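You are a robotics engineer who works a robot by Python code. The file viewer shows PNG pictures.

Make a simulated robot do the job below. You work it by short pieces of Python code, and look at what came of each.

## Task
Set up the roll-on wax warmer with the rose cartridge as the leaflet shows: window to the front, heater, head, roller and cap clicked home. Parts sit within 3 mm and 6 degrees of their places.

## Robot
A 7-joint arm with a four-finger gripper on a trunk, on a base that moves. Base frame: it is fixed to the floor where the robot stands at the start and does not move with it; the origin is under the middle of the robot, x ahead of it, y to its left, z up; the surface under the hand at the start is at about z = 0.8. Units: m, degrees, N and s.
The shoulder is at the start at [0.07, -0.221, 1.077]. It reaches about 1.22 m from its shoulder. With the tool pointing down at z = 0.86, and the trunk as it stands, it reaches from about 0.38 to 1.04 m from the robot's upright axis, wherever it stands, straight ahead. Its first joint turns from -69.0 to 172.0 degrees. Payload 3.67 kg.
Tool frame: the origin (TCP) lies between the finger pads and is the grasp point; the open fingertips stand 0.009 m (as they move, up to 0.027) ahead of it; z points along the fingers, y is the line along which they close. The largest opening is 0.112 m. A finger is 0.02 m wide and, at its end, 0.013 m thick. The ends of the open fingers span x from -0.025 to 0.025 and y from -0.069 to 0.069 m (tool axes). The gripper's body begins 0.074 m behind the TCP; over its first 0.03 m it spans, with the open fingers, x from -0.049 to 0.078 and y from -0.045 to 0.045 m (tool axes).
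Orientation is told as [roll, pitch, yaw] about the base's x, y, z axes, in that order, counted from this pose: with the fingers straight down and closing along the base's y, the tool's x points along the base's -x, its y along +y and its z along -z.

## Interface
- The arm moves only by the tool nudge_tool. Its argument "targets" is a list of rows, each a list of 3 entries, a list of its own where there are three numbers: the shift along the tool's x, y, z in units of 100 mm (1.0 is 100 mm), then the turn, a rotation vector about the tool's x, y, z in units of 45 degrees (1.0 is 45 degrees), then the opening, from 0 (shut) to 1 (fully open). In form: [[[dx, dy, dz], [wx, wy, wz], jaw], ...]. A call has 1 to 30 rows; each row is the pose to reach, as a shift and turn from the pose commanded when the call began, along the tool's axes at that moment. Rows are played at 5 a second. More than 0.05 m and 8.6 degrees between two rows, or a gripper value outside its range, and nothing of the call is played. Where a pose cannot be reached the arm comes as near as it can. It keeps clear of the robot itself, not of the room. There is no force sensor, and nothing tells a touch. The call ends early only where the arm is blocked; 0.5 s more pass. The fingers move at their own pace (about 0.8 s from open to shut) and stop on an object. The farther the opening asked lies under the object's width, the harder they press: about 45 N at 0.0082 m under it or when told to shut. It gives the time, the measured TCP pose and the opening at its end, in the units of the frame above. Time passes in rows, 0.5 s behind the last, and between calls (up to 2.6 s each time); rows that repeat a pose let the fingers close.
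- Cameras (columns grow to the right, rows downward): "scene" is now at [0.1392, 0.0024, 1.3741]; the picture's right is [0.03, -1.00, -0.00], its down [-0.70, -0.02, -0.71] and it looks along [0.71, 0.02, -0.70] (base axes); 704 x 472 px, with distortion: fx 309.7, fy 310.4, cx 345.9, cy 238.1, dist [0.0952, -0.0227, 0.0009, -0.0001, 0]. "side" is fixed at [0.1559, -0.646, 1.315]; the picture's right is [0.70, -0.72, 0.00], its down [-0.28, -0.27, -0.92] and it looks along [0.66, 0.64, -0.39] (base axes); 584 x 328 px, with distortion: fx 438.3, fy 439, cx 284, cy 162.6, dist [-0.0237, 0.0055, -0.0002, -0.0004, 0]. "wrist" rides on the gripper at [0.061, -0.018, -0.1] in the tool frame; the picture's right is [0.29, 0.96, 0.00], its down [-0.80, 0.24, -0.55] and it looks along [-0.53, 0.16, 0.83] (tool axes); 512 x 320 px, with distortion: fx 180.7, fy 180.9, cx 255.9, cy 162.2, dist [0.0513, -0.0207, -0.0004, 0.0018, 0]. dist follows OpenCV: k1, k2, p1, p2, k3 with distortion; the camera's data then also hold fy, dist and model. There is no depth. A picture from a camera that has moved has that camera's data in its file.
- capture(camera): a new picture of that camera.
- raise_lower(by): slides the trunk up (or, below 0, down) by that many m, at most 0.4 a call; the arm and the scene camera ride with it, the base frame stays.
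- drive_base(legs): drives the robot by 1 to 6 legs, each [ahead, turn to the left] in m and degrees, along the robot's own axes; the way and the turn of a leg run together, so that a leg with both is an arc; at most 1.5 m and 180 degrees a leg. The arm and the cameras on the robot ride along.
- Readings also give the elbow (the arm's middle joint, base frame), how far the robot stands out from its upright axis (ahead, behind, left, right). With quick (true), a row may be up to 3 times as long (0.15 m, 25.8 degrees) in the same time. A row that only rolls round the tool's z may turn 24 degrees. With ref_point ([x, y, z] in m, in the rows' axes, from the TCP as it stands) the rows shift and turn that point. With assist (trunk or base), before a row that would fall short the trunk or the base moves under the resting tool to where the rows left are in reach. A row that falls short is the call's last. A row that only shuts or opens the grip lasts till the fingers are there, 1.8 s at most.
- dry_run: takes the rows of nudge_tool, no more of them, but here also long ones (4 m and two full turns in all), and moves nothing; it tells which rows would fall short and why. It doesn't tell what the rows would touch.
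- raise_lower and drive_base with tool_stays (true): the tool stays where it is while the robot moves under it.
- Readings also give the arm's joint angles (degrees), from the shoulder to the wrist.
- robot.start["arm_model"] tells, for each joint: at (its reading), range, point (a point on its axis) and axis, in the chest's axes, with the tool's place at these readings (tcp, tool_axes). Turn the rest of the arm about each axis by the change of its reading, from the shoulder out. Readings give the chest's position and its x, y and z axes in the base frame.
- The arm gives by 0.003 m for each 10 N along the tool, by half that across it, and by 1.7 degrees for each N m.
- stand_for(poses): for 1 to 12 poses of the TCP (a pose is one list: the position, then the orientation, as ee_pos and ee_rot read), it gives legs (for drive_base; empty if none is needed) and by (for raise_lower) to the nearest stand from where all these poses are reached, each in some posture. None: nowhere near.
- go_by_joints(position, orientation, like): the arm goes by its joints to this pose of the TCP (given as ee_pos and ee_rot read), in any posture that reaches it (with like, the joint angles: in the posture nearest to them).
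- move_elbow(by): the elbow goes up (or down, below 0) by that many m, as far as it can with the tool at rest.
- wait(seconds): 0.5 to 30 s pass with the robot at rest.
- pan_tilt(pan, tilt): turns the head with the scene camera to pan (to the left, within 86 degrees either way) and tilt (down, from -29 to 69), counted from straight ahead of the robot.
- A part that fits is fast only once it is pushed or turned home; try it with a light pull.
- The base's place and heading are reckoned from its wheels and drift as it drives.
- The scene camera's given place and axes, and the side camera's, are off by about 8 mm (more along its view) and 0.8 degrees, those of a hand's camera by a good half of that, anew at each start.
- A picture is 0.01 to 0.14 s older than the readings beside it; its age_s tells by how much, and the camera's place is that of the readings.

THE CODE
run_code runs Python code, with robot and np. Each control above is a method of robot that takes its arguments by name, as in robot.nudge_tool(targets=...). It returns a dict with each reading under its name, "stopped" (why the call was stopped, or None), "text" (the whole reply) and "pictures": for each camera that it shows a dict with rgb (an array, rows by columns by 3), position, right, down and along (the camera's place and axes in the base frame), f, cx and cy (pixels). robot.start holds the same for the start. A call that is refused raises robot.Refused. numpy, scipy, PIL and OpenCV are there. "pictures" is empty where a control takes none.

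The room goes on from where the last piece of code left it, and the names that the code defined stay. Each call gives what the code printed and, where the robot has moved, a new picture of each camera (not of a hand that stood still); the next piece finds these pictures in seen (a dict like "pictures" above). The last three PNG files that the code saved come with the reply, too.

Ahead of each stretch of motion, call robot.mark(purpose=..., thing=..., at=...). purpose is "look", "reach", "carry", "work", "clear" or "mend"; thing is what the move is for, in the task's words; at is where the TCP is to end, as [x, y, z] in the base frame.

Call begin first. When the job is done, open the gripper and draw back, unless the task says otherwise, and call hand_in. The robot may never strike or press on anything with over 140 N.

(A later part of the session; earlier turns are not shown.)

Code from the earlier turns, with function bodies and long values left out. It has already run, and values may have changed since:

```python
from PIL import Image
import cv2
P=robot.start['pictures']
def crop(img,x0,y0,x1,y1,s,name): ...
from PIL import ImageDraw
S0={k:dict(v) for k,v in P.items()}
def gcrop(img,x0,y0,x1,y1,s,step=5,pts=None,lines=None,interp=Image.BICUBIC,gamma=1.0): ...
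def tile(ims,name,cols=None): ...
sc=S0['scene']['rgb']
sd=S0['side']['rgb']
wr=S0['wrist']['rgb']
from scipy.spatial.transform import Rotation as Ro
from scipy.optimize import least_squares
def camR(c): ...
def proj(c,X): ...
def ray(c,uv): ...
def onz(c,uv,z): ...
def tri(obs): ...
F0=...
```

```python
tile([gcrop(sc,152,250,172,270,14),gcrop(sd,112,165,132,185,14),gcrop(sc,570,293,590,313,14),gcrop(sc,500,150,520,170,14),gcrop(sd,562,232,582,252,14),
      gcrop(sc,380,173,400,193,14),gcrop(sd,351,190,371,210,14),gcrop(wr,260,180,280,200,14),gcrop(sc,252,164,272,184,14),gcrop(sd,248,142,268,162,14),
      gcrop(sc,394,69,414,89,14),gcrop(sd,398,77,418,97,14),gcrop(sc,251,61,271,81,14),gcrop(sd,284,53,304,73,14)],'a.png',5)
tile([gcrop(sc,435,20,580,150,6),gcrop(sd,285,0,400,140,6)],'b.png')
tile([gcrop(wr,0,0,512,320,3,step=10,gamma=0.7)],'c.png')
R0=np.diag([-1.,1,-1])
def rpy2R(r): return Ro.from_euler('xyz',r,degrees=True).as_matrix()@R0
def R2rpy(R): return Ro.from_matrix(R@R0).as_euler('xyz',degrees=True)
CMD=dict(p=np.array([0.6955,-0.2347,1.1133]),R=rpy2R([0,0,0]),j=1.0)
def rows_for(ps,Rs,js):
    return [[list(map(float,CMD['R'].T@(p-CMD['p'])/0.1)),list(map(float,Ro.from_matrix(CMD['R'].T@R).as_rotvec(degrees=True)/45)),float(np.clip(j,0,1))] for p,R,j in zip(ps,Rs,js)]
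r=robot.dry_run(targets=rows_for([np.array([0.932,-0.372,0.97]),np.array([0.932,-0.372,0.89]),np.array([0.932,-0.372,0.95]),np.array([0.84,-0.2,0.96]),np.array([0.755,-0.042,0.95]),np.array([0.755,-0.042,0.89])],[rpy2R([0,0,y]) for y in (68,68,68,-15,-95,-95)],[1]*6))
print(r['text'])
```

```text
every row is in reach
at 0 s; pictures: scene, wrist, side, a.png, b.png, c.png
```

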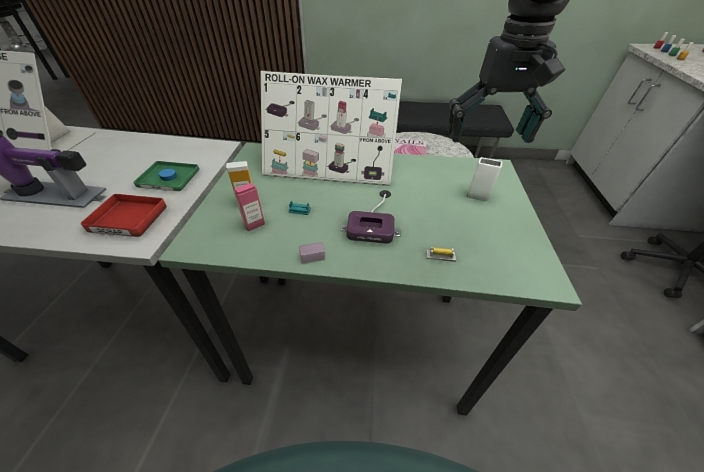

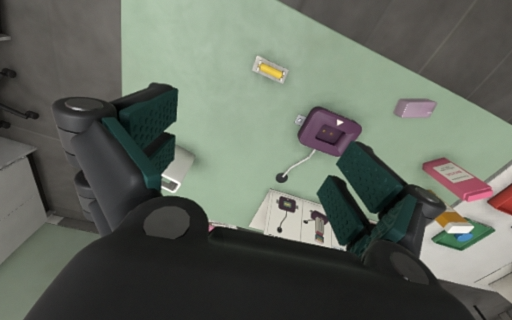

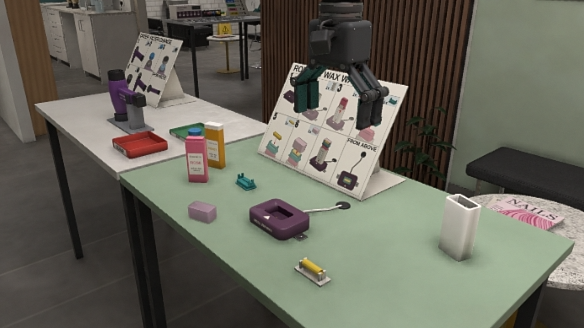

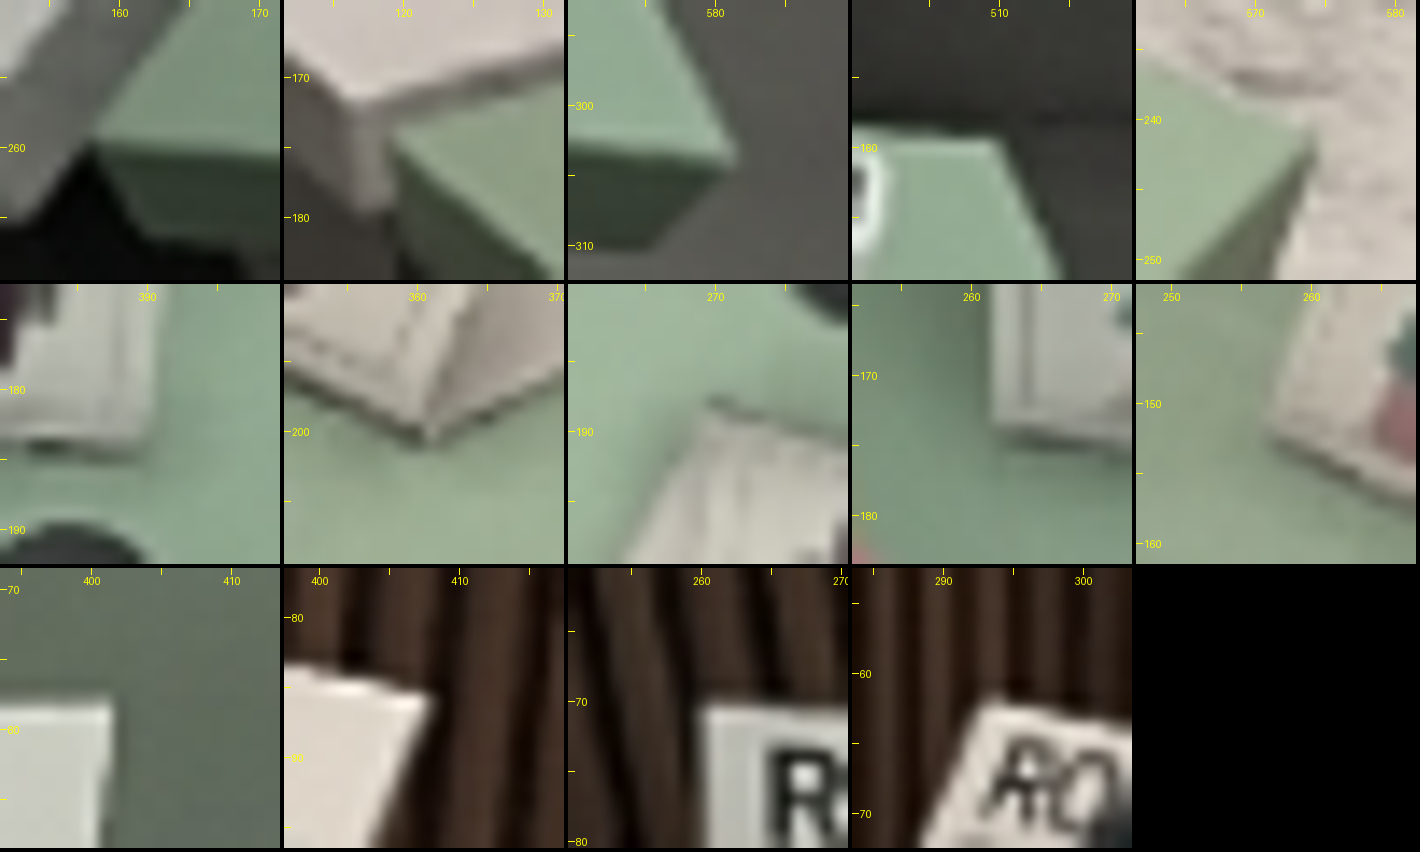

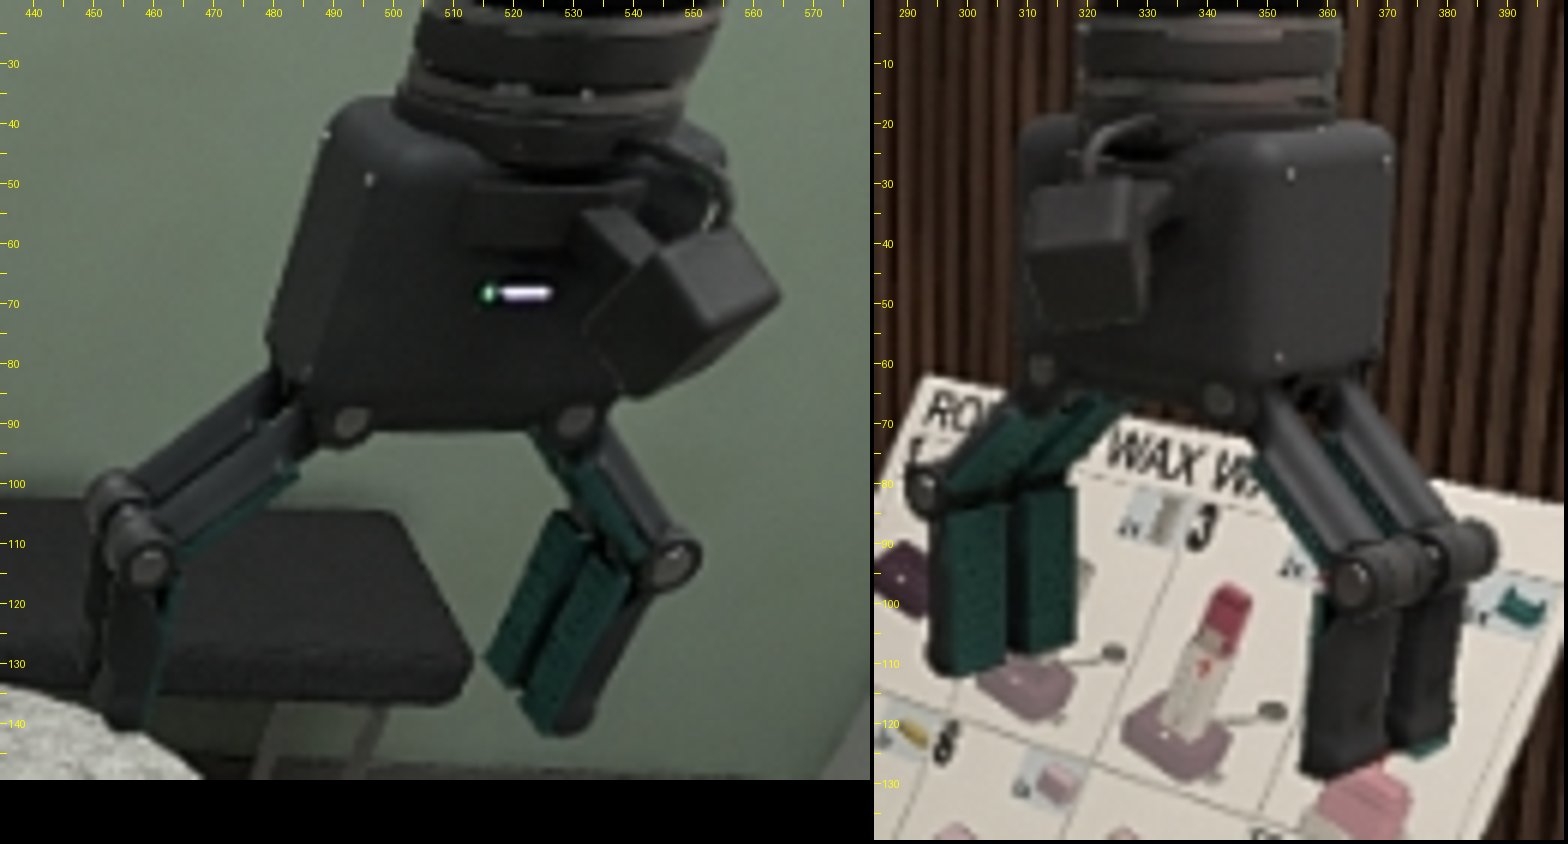

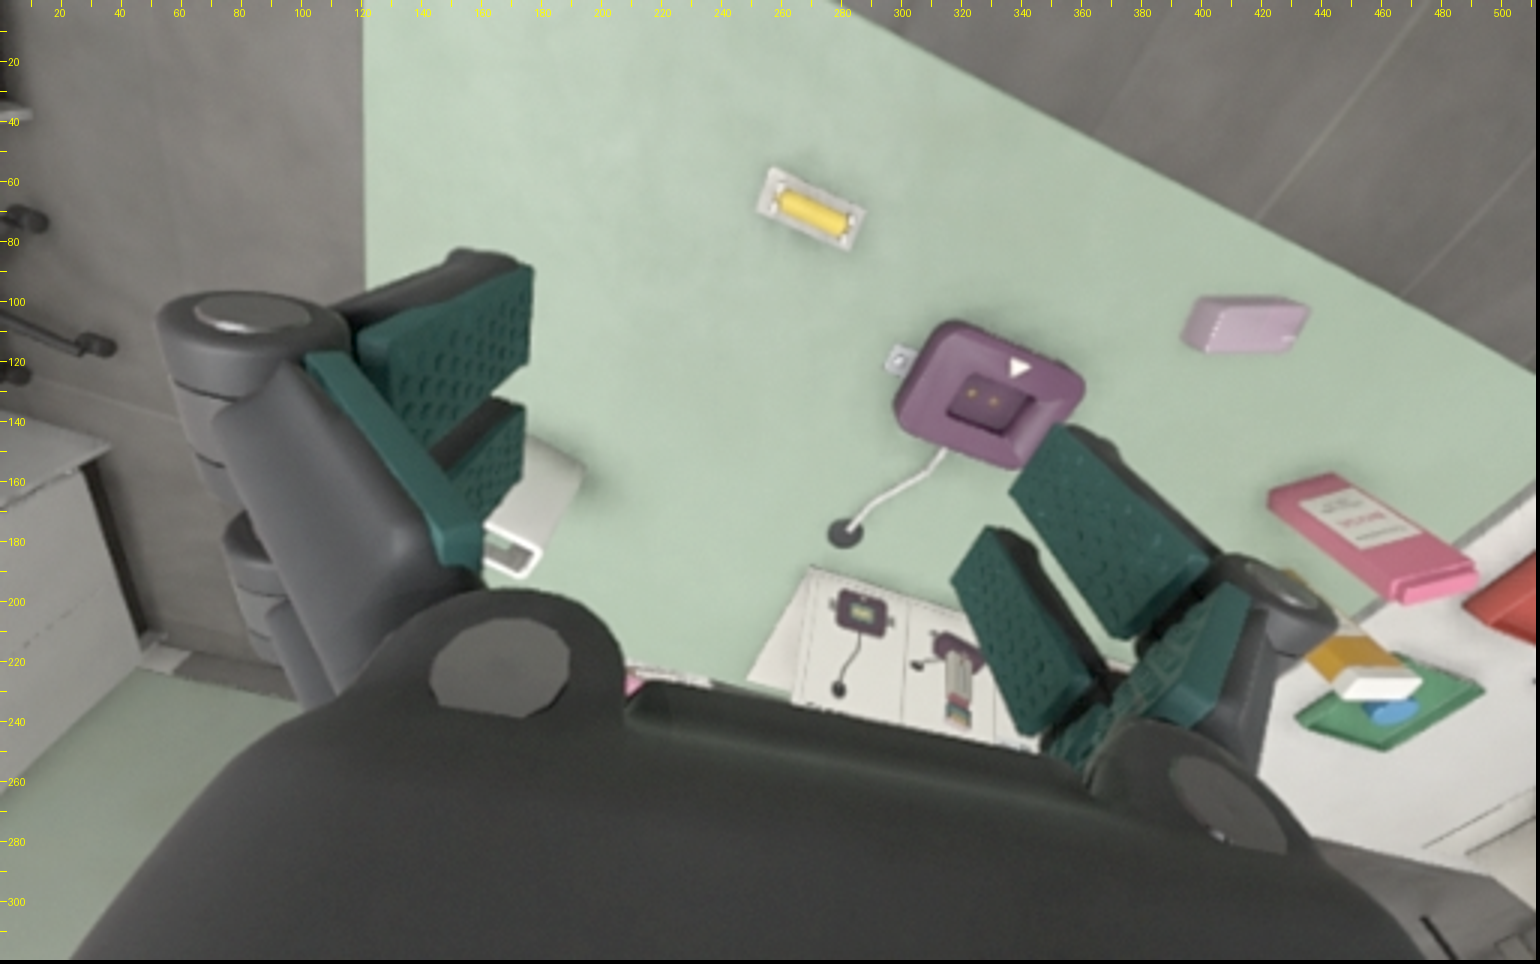

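```python
print(r.keys())
tile([gcrop(wr,150,75,200,170,9,gamma=.7),gcrop(wr,305,132,375,205,11,gamma=.7)],'a.png')
Rt=rpy2R(robot.start['ee_rot']);pt=np.array(robot.start['ee_pos'])
tips=np.array([[x,y,0.009] for y in(-0.056,0.056) for x in (0.025,0.005,-0.005,-0.025)])
W=tips@Rt.T+pt
for k in S0: print(k,proj(S0[k],W).round(1).tolist())
tile([gcrop(sc,445,100,475,148,14,gamma=.6,pts=proj(S0['scene'],W)),gcrop(sc,510,100,555,148,14,gamma=.6,pts=proj(S0['scene'],W))],'b.png')
tile([gcrop(sd,288,72,325,120,14,gamma=.6,pts=proj(S0['side'],W)),gcrop(sd,350,85,392,135,14,gamma=.6,pts=proj(S0['side'],W))],'c.png')
print(Rt.T@(S0['wrist']['position']-pt),Rt.T@camR(S0['wrist']))
```

```text
dict_keys(['stopped', 'text', 'every row is in reach', 'pictures'])
scene [[522.5, 138.3], [518.5, 132.9], [516.5, 130.4], [512.8, 125.4], [456.7, 138.7], [454.3, 133.4], [453.2, 130.9], [451.0, 125.9]]
wrist [[169.8, 90.4], [168.8, 123.2], [168.3, 137.3], [167.4, 161.9], [345.7, 142.2], [330.0, 166.1], [323.2, 176.6], [311.1, 195.3]]
side [[354.1, 131.4], [361.9, 128.3], [365.7, 126.8], [373.0, 123.9], [298.4, 116.0], [306.4, 113.5], [310.4, 112.2], [318.0, 109.9]]
[ 0.0612 -0.0167 -0.0986] [[ 0.2891 -0.7977 -0.5293]
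 [ 0.9573  0.2403  0.1607]
 [-0.001  -0.5531  0.8331]]
at 0 s; pictures: a.png, b.png, c.png
```

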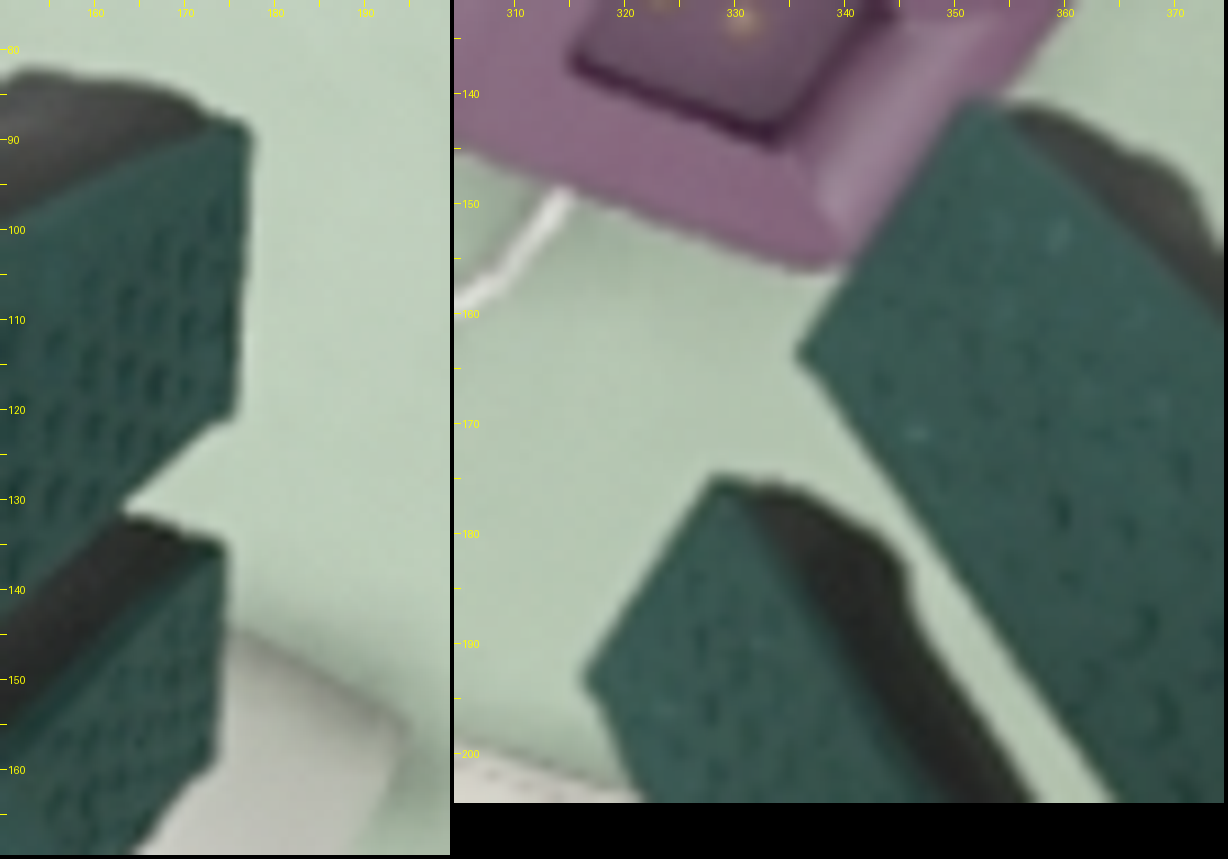

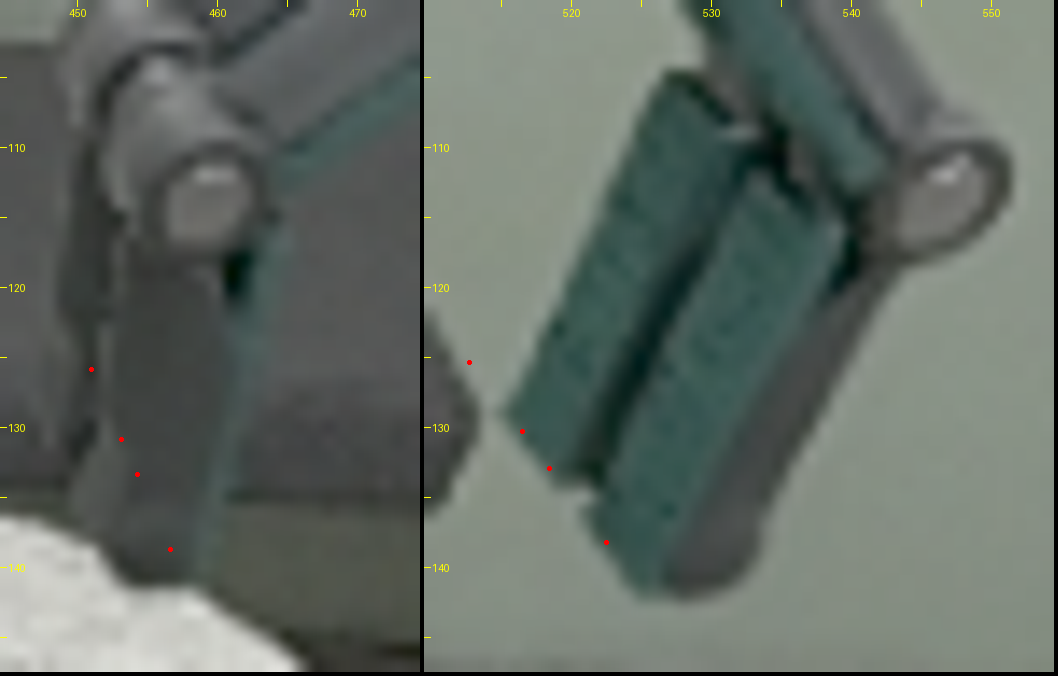

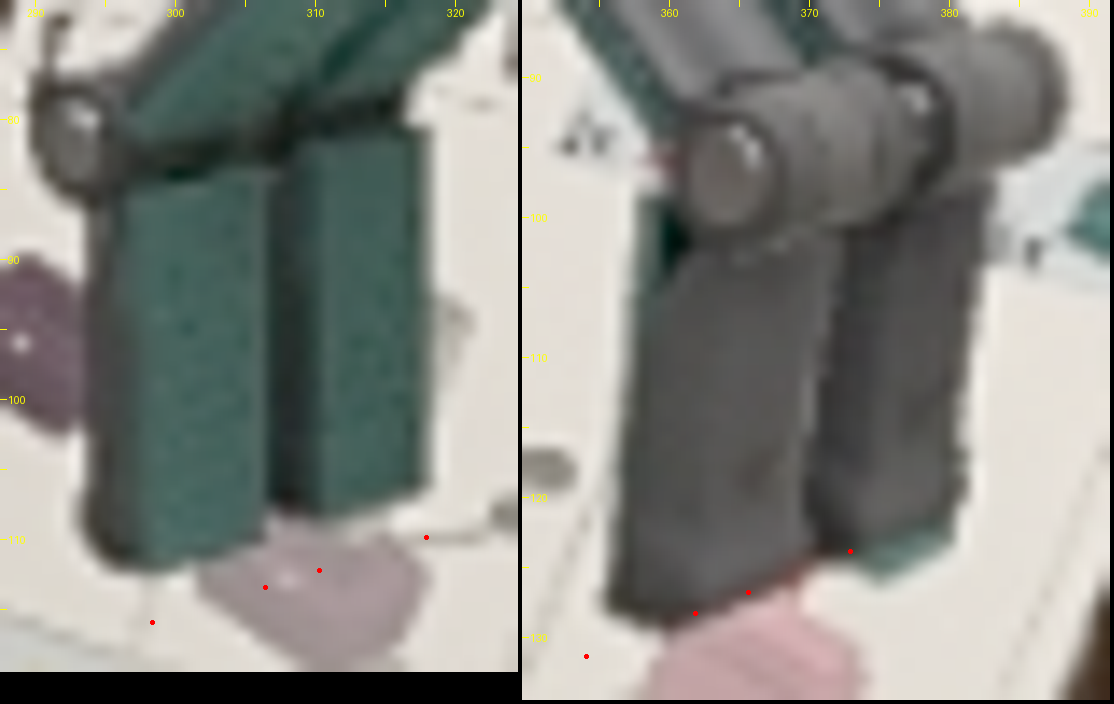

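```python
NOM={k:dict(S0[k]) for k in S0}
M0p=np.array([0.061,-0.018,-0.1]); M0R=rpy2R([0,0,0]).T@camR(S0['wrist'])
V={}   # views: name -> dict(p,R tool pose, pics)
def addview(n,pics,p,R,res=None):
    V[n]=dict(p=np.array(p),R=np.array(R),pics={k:dict(v) for k,v in pics.items()},res=res)
addview('v0',S0,CMD['p'],CMD['R'],robot.start)
OB=[]  # (point, view, cam, uv, sigma)
def ob(pt,view,sig=0.4,**k):
    for c,uv in k.items():
        OB[:]=[o for o in OB if not(o[0]==pt and o[1]==view and o[2]==c)]
        OB.append((pt,view,c,np.array(uv,float),sig))
for n,o in F0.items():
    if n.startswith('heat'): continue
    ob(n,'v0',**o)
ob('tabNL','v0',scene=(158,259.6),side=(118.7,173.7))
ob('tabFR','v0',scene=(509.8,159.6),side=(574.6,241.4))
ob('tabNR','v0',scene=(581.7,304))
ob('lfBR','v0',0.6,scene=(389.6,184),side=(360.5,200.3),wrist=(269.5,188.7))
ob('lfBL','v0',0.6,scene=(261.5,173.8),side=(256.8,152))
ob('lfTR','v0',0.5,scene=(401.5,78.3),side=(407.8,85.8))
ob('lfTL','v0',0.5,scene=(260.2,70.4),side=(293,62))
ob('labTL','v0',scene=(242.4,205.3),side=(187.2,152.7),wrist=(473.7,176.7))
ob('labTR','v0',scene=(257,199.6),side=(202.2,153),wrist=(453.3,182.7))
ob('labBL','v0',scene=(247.6,223.4),side=(189.3,173.8),wrist=(450,162))
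ob('labBR','v0',scene=(261.6,217.7),side=(203.6,174.3),wrist=(432.3,166.8))
TP={}
for i,t in enumerate(tips): TP['tip%d'%i]=t
for i,uv in enumerate([(177.4,88.2),(175.6,120.8),(174.7,135),(173.3,159.5),(351,140.2),(335.3,163.7),(328.3,174.5),(316,193.2)]): ob('tip%d'%i,'v0',0.5,wrist=uv)
ob('tip0','v0',0.6,scene=(524.8,142.2),side=(355.4,128));ob('tip1','v0',0.6,scene=(520.8,136.3));ob('tip2','v0',0.6,scene=(519,134.2));ob('tip3','v0',0.6,scene=(515,129))
ob('tip4','v0',0.6,scene=(459.3,141.7),side=(298.7,112.3));ob('tip5','v0',0.6,side=(306.3,110));ob('tip6','v0',0.6,side=(310.6,108.6));ob('tip7','v0',0.6,side=(318,106.3))
PLANE={'tabNL':0,'tabFR':0,'tabNR':0}
CAL=dict(scene=np.zeros(6),side=np.zeros(6),wrist=np.zeros(6));DV={};PT={};ZT=[0.8]
def toolpose(v,dv=None):
    d=(dv if dv is not None else DV).get(v,np.zeros(6))
    return V[v]['p']+d[:3],Ro.from_rotvec(d[3:]).as_matrix()@V[v]['R']
def mkcam(c,p,R):
    o={k:c[k] for k in('f','fy','cx','cy','dist')};o.update(position=p,right=R[:,0],down=R[:,1],along=R[:,2],R=R)
    if 'rgb' in c:o['rgb']=c['rgb']
    return o
def camR(c):
    if 'R' in c: return c['R']
    R=np.array([c['right'],c['down'],c['along']]).T
    U,_,Vt=np.linalg.svd(R); return U@Vt
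def cam(v,k,cal=None,dv=None):
    cal=cal or CAL;c=V[v]['pics'][k];d=cal[k];dR=Ro.from_rotvec(d[3:]).as_matrix()
    if k=='wrist':
        p,R=toolpose(v,dv);return mkcam(c,p+R@(M0p+d[:3]),R@M0R@dR)
    R=camR(c);return mkcam(c,c['position']+R@d[:3],R@dR)
def BA(verbose=True,sp=0.0007,sr=0.15):
    names=sorted({o[0] for o in OB if o[0] not in TP});vs=sorted({o[1] for o in OB})
    for n in names:
        if n not in PT:
            os_=[(cam(o[1],o[2]),o[3]) for o in OB if o[0]==n]
            PT[n]=tri(os_)[0] if len(os_)>1 else onz(*os_[0],0.8)
    x0=np.concatenate([CAL['scene'],CAL['side'],CAL['wrist']]+[DV.get(v,np.zeros(6)) for v in vs]+[PT[n] for n in names]+[ZT,[0,0,0]])
    groups={}
    for o in OB: groups.setdefault((o[1],o[2]),[]).append(o)
    def un(x):
        cal=dict(scene=x[:6],side=x[6:12],wrist=x[12:18]);i=18
        dv={v:x[i+6*j:i+6*j+6] for j,v in enumerate(vs)};i+=6*len(vs)
        pts={n:x[i+3*j:i+3*j+3] for j,n in enumerate(names)}
        return cal,dv,pts,x[-4],x[-3:]
    def f(x,rep=False):
        cal,dv,pts,zt,off=un(x);r=[]
        for (v,k),os_ in groups.items():
            c=cam(v,k,cal,dv);p,R=toolpose(v,dv)
            X=np.array([p+R@TP[o[0]] if o[0] in TP else pts[o[0]] for o in os_])
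            e=proj(c,X)-np.array([o[3] for o in os_])
            if rep:
                print(v,k,'rms',np.sqrt((e**2).mean()).round(2),[(o[0],ee.round(1).tolist()) for o,ee in zip(os_,e) if np.abs(ee).max()>2*o[4]])
            r.append((e/np.array([o[4] for o in os_])[:,None]).ravel())
        for k,s in(('scene',1),('side',1),('wrist',.55)):
            r.append(cal[k]/(s*np.array([.006,.006,.009]+[np.radians(.6)]*3)))
        for v in vs: r.append((dv[v]-np.r_[off,0,0,0])/np.array([sp]*3+[np.radians(sr)]*3))
        r.append(off/0.0005)
        r.append([(pts[n][2]-zt-h)/0.0005 for n,h in PLANE.items() if n in pts])
        return np.concatenate(r)
    s=least_squares(f,x0,loss='soft_l1',f_scale=2.0,x_scale=0.001)
    cal,dv,pts,zt,off=un(s.x);CAL.update(cal);DV.update(dv);PT.update(pts);ZT[0]=zt
    if verbose:
        f(s.x,True)
        for k in CAL: print(k,(CAL[k][:3]*1000).round(1),np.degrees(CAL[k][3:]).round(2))
        for v in vs: print(v,(DV[v][:3]*1000).round(1),np.degrees(DV[v][3:]).round(2))
        print('table',zt)
BA()
for n in PT: print(n,PT[n])
for n,o in F0.items():
    if n.startswith('heat'):
        X,r=tri([(cam('v0',k),np.array(v)) for k,v in o.items()]);print(n,X,r.round(1))
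```

```text
v0 scene rms 0.14 []
v0 side rms 0.18 []
v0 wrist rms 0.15 []
scene [-6.2 -0.   2.3] [ 0.29  0.38 -0.64]
side [ 4.3  3.1 10.3] [-0.1  -0.36 -0.24]
wrist [-1.7 -1.6 -0.1] [ 0.12 -0.21 -0.  ]
v0 [-0.1 -0.1  0.1] [-0.01  0.01 -0.03]
table 0.7996648865907533
grom [ 0.9276 -0.0916  0.8012]
labBL [0.7443 0.28   0.8242]
labBR [0.768  0.2489 0.8252]
labTL [0.7437 0.2798 0.8845]
labTR [0.7696 0.2503 0.8847]
lfBL [1.0111 0.3078 0.803 ]
lfBR [ 0.9765 -0.1098  0.8026]
lfTL [1.1567 0.2939 1.0635]
lfTR [ 1.1221 -0.1225  1.0642]
pinL [ 0.7606 -0.0326  0.8129]
pinR [ 0.7589 -0.0526  0.8128]
screwR [ 0.7533 -0.115   0.8036]
stFL [ 0.6904 -0.1818  0.8053]
stFR [ 0.6859 -0.2497  0.804 ]
stNL [ 0.6646 -0.1786  0.8031]
stNR [ 0.6587 -0.2482  0.8038]
tabFR [ 1.1451 -0.5364  0.7996]
tabNL [0.6335 0.4658 0.7997]
tabNR [ 0.5515 -0.484   0.7997]
triA [ 0.7345 -0.0395  0.8306]
triL [ 0.7233 -0.0299  0.8304]
triR [ 0.7211 -0.0474  0.8303]
heatFL [ 0.9543 -0.349   0.9158] [ 0.2 -0.2  0.1  0.1  0.3 -0.1]
heatNL [ 0.9249 -0.3372  0.9139] [-0.1 -0.2  0.2 -0.1  0.1 -0.3]
heatNR [ 0.9039 -0.3911  0.9141] [ 0.  -0.2 -0.1  0.1]
heatFR [ 0.9338 -0.4032  0.9159] [ 0.  -0.2 -0.1  0.2]
at 0 s; pictures: none, as the robot has not moved
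```

```python
from scipy.interpolate import PchipInterpolator
LOG=[]
def plan(wps,vmax=0.035,wmax=8.0,nmin=3,ease=True):
    # wps: list of (p, rpy, jaw); smooth path from the commanded pose through them
    K=[np.r_[CMD['p'],CMD.get('rpy',[0,0,0]),CMD['j']]]+[np.r_[p,r,j] for p,r,j in wps]
    K=np.array(K,float)
    d=[max(np.linalg.norm(b[:3]-a[:3])/vmax,np.linalg.norm(b[3:6]-a[3:6])/wmax,1e-3) for a,b in zip(K[:-1],K[1:])]
    u=np.r_[0,np.cumsum(d)];F=PchipInterpolator(u,K) if len(K)>2 else (lambda s:K[0]+np.outer(s/u[-1],K[1]-K[0]))
    for n in range(max(nmin,int(u[-1])),200):
        t=np.arange(n+1)/n
        if ease:
            a=min(0.5,2.5/n);vm=1/(1-a)
            s=np.where(t<a,vm*t*t/(2*a),np.where(t>1-a,1-vm*(1-t)**2/(2*a),vm*(t-a/2)))
        else: s=t
        Q=F(s*u[-1]);Rs=[rpy2R(q[3:6]) for q in Q]
        dp=np.linalg.norm(np.diff(Q[:,:3],axis=0),axis=1).max()
        dr=max(np.degrees(Ro.from_matrix(a.T@b).magnitude()) for a,b in zip(Rs[:-1],Rs[1:]))
        if dp<=min(vmax*1.25,0.049) and dr<=8.5: return Q[1:]
def play(Q,dry=False):
    Q=np.array(Q);res=None
    for i in range(0,len(Q),30):
        q=Q[i:i+30];rows=rows_for(q[:,:3],[rpy2R(a[3:6]) for a in q],q[:,6])
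        if dry: print(len(Q),robot.dry_run(targets=rows)['text']);return
        res=robot.nudge_tool(targets=rows)
        CMD.update(p=q[-1,:3].copy(),rpy=q[-1,3:6].copy(),R=rpy2R(q[-1,3:6]),j=q[-1,6])
        LOG.append((CMD['p'].copy(),CMD['rpy'].copy(),res))
        print('n',len(q),'stopped',res['stopped'],'cmd',CMD['p'],CMD['rpy'],'got',res['ee_pos'],res['ee_rot'],'d(mm)',((np.array(res['ee_pos'])-CMD['p'])*1000).round(1),'w',res['width'],'chest',res['chest position'])
        if res['stopped']: print(res['text']);break
    return res
def snap(n,res):
    pics={k:robot.capture(camera=k)['pictures'][k] for k in('scene','side','wrist')}
    addview(n,pics,CMD['p'],CMD['R'],res)
    w=pics['wrist'];print('tcp from wrist cam',w['position']-camR(w)@M0R.T@M0p,R2rpy(camR(w)@M0R.T),'scene at',pics['scene']['position'])
H=np.array([0.9292,-0.3701])
robot.mark(purpose='reach',thing='heater',at=[H[0],H[1],0.965])
Q=plan([([H[0]-0.03,H[1]+0.017,1.01],[0,0,58],0.7),([H[0],H[1],0.965],[0,0,69],0.62)])
res=play(Q);print(res['text']);snap('v1',res)
```

```text
n 12 stopped None cmd [ 0.9292 -0.3701  0.965 ] [ 0.  0. 69.] got [0.9293, -0.3691, 0.966] [0.0, -0.1, 69.0] d(mm) [0.1 1.  1. ] w 0.0699 chest [-0.0009, -0.0002, 1.0778]
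t: 3.6
ee_pos: [0.9293, -0.3691, 0.966]
ee_rot: [0.0, -0.1, 69.0]
width: 0.0699
joint angles: [128.2, 20.2, 14.7, 66.0, -26.2, -65.8, -64.2]
elbow: [0.4783, -0.393, 1.3528]
joints allow a turn about the tool's z of: [280.0, -120.0]
trunk travel left (down, up): [-0.525, 0.315]
robot x, y, heading: [0.0025, 0.0021, -0.1]
stands out: [0.99, 0.28, 0.3, 0.475]
chest position: [-0.0009, -0.0002, 1.0778]
chest axes: [[1.0, 0.0, -0.0002], [0.0, 1.0, 0.0005], [0.0002, -0.0005, 1.0]]
head pan, tilt: [1.8, 44.6]
tcp from wrist cam [ 0.9307 -0.3665  0.965 ] [ 0.0867 -0.182  68.8947] scene at [0.1393 0.0021 1.3741]
at 4 s; pictures: scene, wrist, side
```

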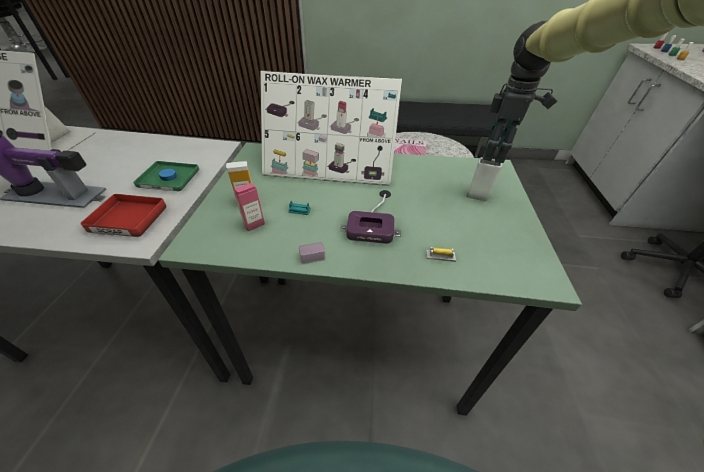

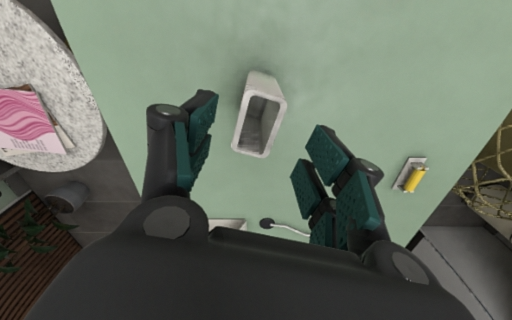

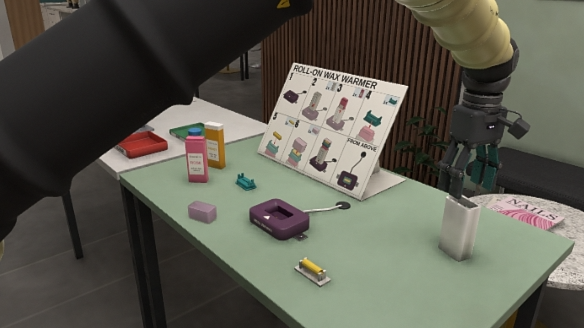

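```python
def Rz(a): return Ro.from_euler('z',a,degrees=True).as_matrix()
def rrect(a,b,r,z,n=5):
    # half sizes a (local x), b (local y)
    o=[]
    for (sx,sy,t0) in((1,1,0),(-1,1,90),(-1,-1,180),(1,-1,270)):
        for t in np.radians(np.linspace(t0,t0+90,n)): o.append([sx*(a-r)+r*np.cos(t),sy*(b-r)+r*np.sin(t),z])
    o.append(o[0]);return np.array(o)
def place(L,c,yaw): return L@Rz(yaw).T+np.r_[c[0],c[1],c[2] if len(c)>2 else 0]
def ortho(c,cen,z,half,yaw=0,res=0.0001,grid=0.005,gamma=1.0,lines=None):
    # top view of the plane z: up = local +x, left = local +y
    hx,hy=half if np.ndim(half) else (half,half)
    xs=np.arange(hx,-hx,-res);ys=np.arange(hy,-hy,-res);Y,X=np.meshgrid(ys,xs)
    Wp=place(np.c_[X.ravel(),Y.ravel(),np.zeros(X.size)],[cen[0],cen[1],z],yaw)
    uv=proj(c,Wp).astype(np.float32).reshape(len(xs),len(ys),2)
    a=cv2.remap(c['rgb'],uv[...,0],uv[...,1],cv2.INTER_CUBIC)
    if gamma!=1.0: a=(255*(a/255.)**gamma).astype(np.uint8)
    im=Image.fromarray(a);d=ImageDraw.Draw(im)
    for i in range(-int(hx/grid),int(hx/grid)+1):
        r_=(hx-i*grid)/res;d.text((2,r_-5),'%d'%round(i*grid*1000),fill=(255,255,0))
        for j in range(-int(hy/grid),int(hy/grid)+1):
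            c_=(hy-j*grid)/res
            if i==0:d.text((c_-6,2),'%d'%round(j*grid*1000),fill=(255,255,0))
            col=(255,0,0) if i==0 or j==0 else (0,255,255)
            d.line([c_-2,r_,c_+2,r_],fill=col);d.line([c_,r_-2,c_,r_+2],fill=col)
    if lines:
        for L in lines: d.line([((hy-p[1])/res,(hx-p[0])/res) for p in L],fill=(255,0,0))
    return im
c1=cam('v1','wrist');w1=c1['rgb']
tile([gcrop(w1,222,62,296,165,8),ortho(c1,H,0.915,(0.03,0.045),-21)],'a.png')
tile([gcrop(w1,385,150,435,200,10,pts=proj(c1,[PT[n] for n in('stNL','stNR','stFL','stFR')])),gcrop(w1,200,208,320,242,8,pts=proj(c1,[PT[n] for n in('grom','lfBR')]))],'b.png')
tile([gcrop(w1,170,82,230,180,8,gamma=.7),gcrop(w1,282,115,360,225,8,gamma=.7)],'c.png')
```

```text
at 4 s; pictures: a.png, b.png, c.png
```

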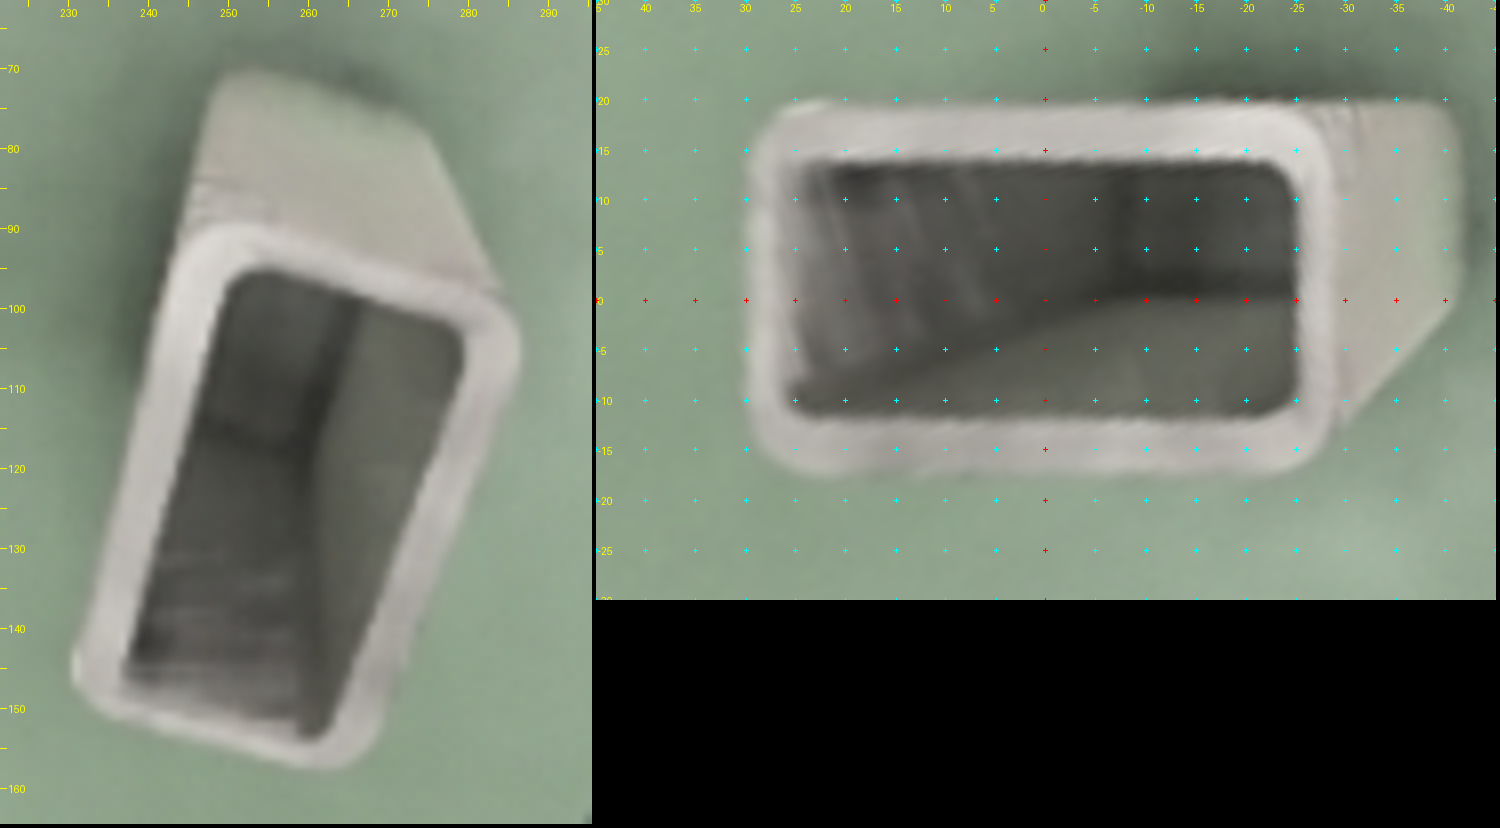

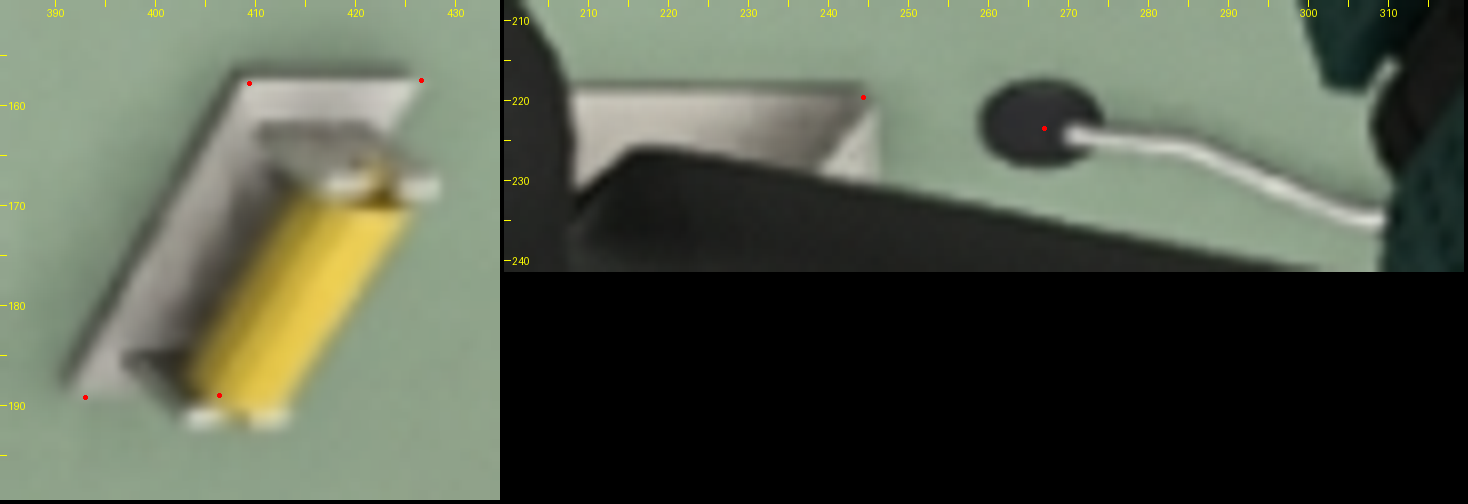

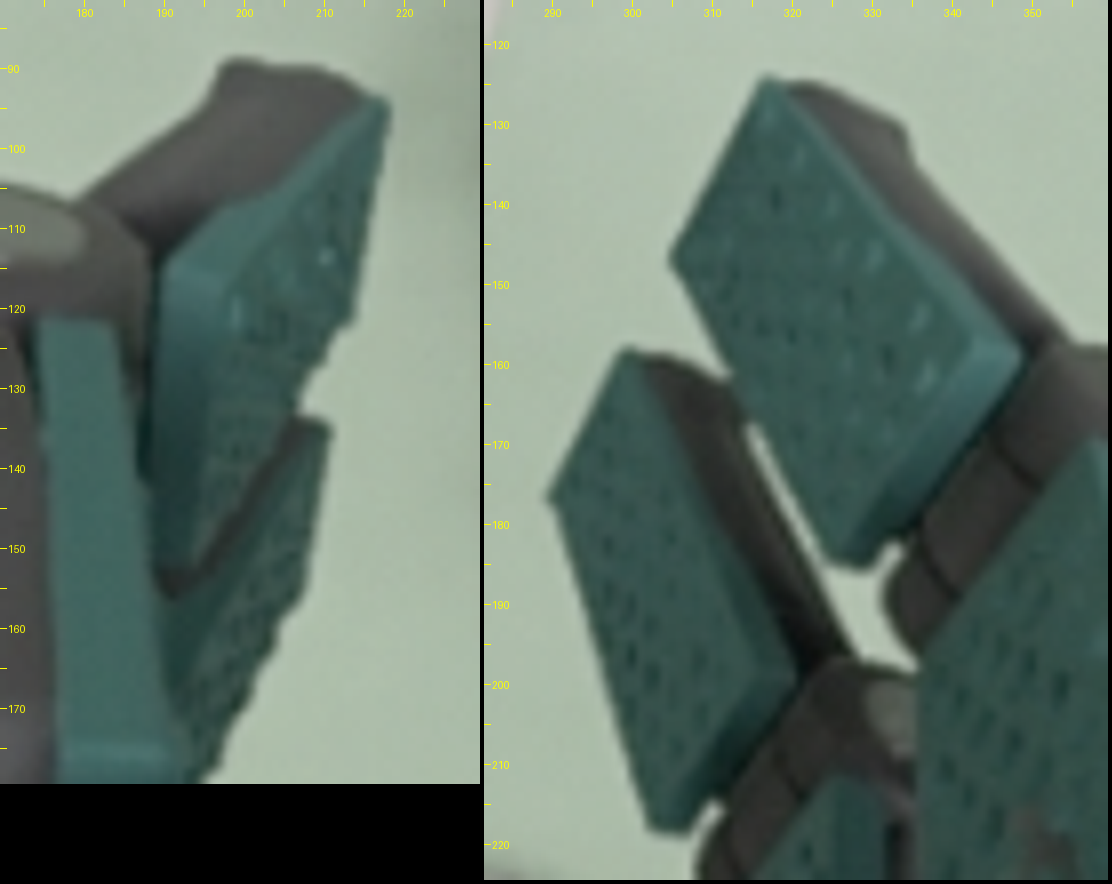

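```python
ob('stFR','v1',wrist=(408.2,157.2));ob('stNR','v1',wrist=(426.7,157.3));ob('stFL','v1',wrist=(391.3,189.3));ob('grom','v1',0.3,wrist=(266.6,222.8))
BA()
def tipfit(c,v,uvs):
    p,R=toolpose(v)
    def f(x):
        T=np.array([[a+x[2],s*x[0]+x[3],x[1]] for s in(-1,1) for a in (0.025,0.005,-0.005,-0.025)])
        return np.concatenate([proj(c,p+R@t)[0]-u for t,u in zip(T,uvs) if u is not None])
    s=least_squares(lambda x:f([x[0],x[1],0,x[2]]),[0.03,0.02,0]);return s.x,s.fun.round(1)
c1=cam('v1','wrist')
print(tipfit(c1,'v1',[(218.3,93.7),(213.5,122),(211,134.7),(207.3,156.5),(316.7,123.7),(304.3,146.8),(299,157.7),(289,176.5)]))
tile([ortho(c1,H,0.915,(0.03,0.045),-21),ortho(c1,H,0.80,(0.03,0.045),-21)],'a.png')
B=np.array([0.7598,-0.0426]);BY=-4.9
tile([ortho(cam('v0',k),B,0.8305,(0.05,0.07),BY,res=0.0002) for k in('wrist','scene','side')],'b.png',2)
tile([ortho(cam('v0',k),H,0.915,(0.03,0.045),-21,res=0.00015) for k in('wrist','scene','side')],'c.png',2)
```

```text
v0 scene rms 0.16 []
v0 side rms 0.19 []
v0 wrist rms 0.15 []
v1 wrist rms 0.2 []
scene [-6.8  0.   1.1] [ 0.26  0.38 -0.65]
side [3.9 2.7 8.5] [-0.15 -0.33 -0.23]
wrist [-1.6 -1.5 -0.1] [ 0.09 -0.23 -0.02]
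v0 [-0.  -0.1  0. ] [-0.01  0.03 -0.05]
v1 [-0.1 -0.1  0.1] [ 0.02 -0.02  0.05]
table 0.7979614972843978
(array([0.0352, 0.023 , 0.0001]), array([-0. , -0. , -0.1,  0. ,  0.2, -0.3,  0. , -0. , -0.1, -0.3, -0. ,  0.4, -0.1,  0.1,  0.2,  0.1]))
at 4 s; pictures: a.png, b.png, c.png
```

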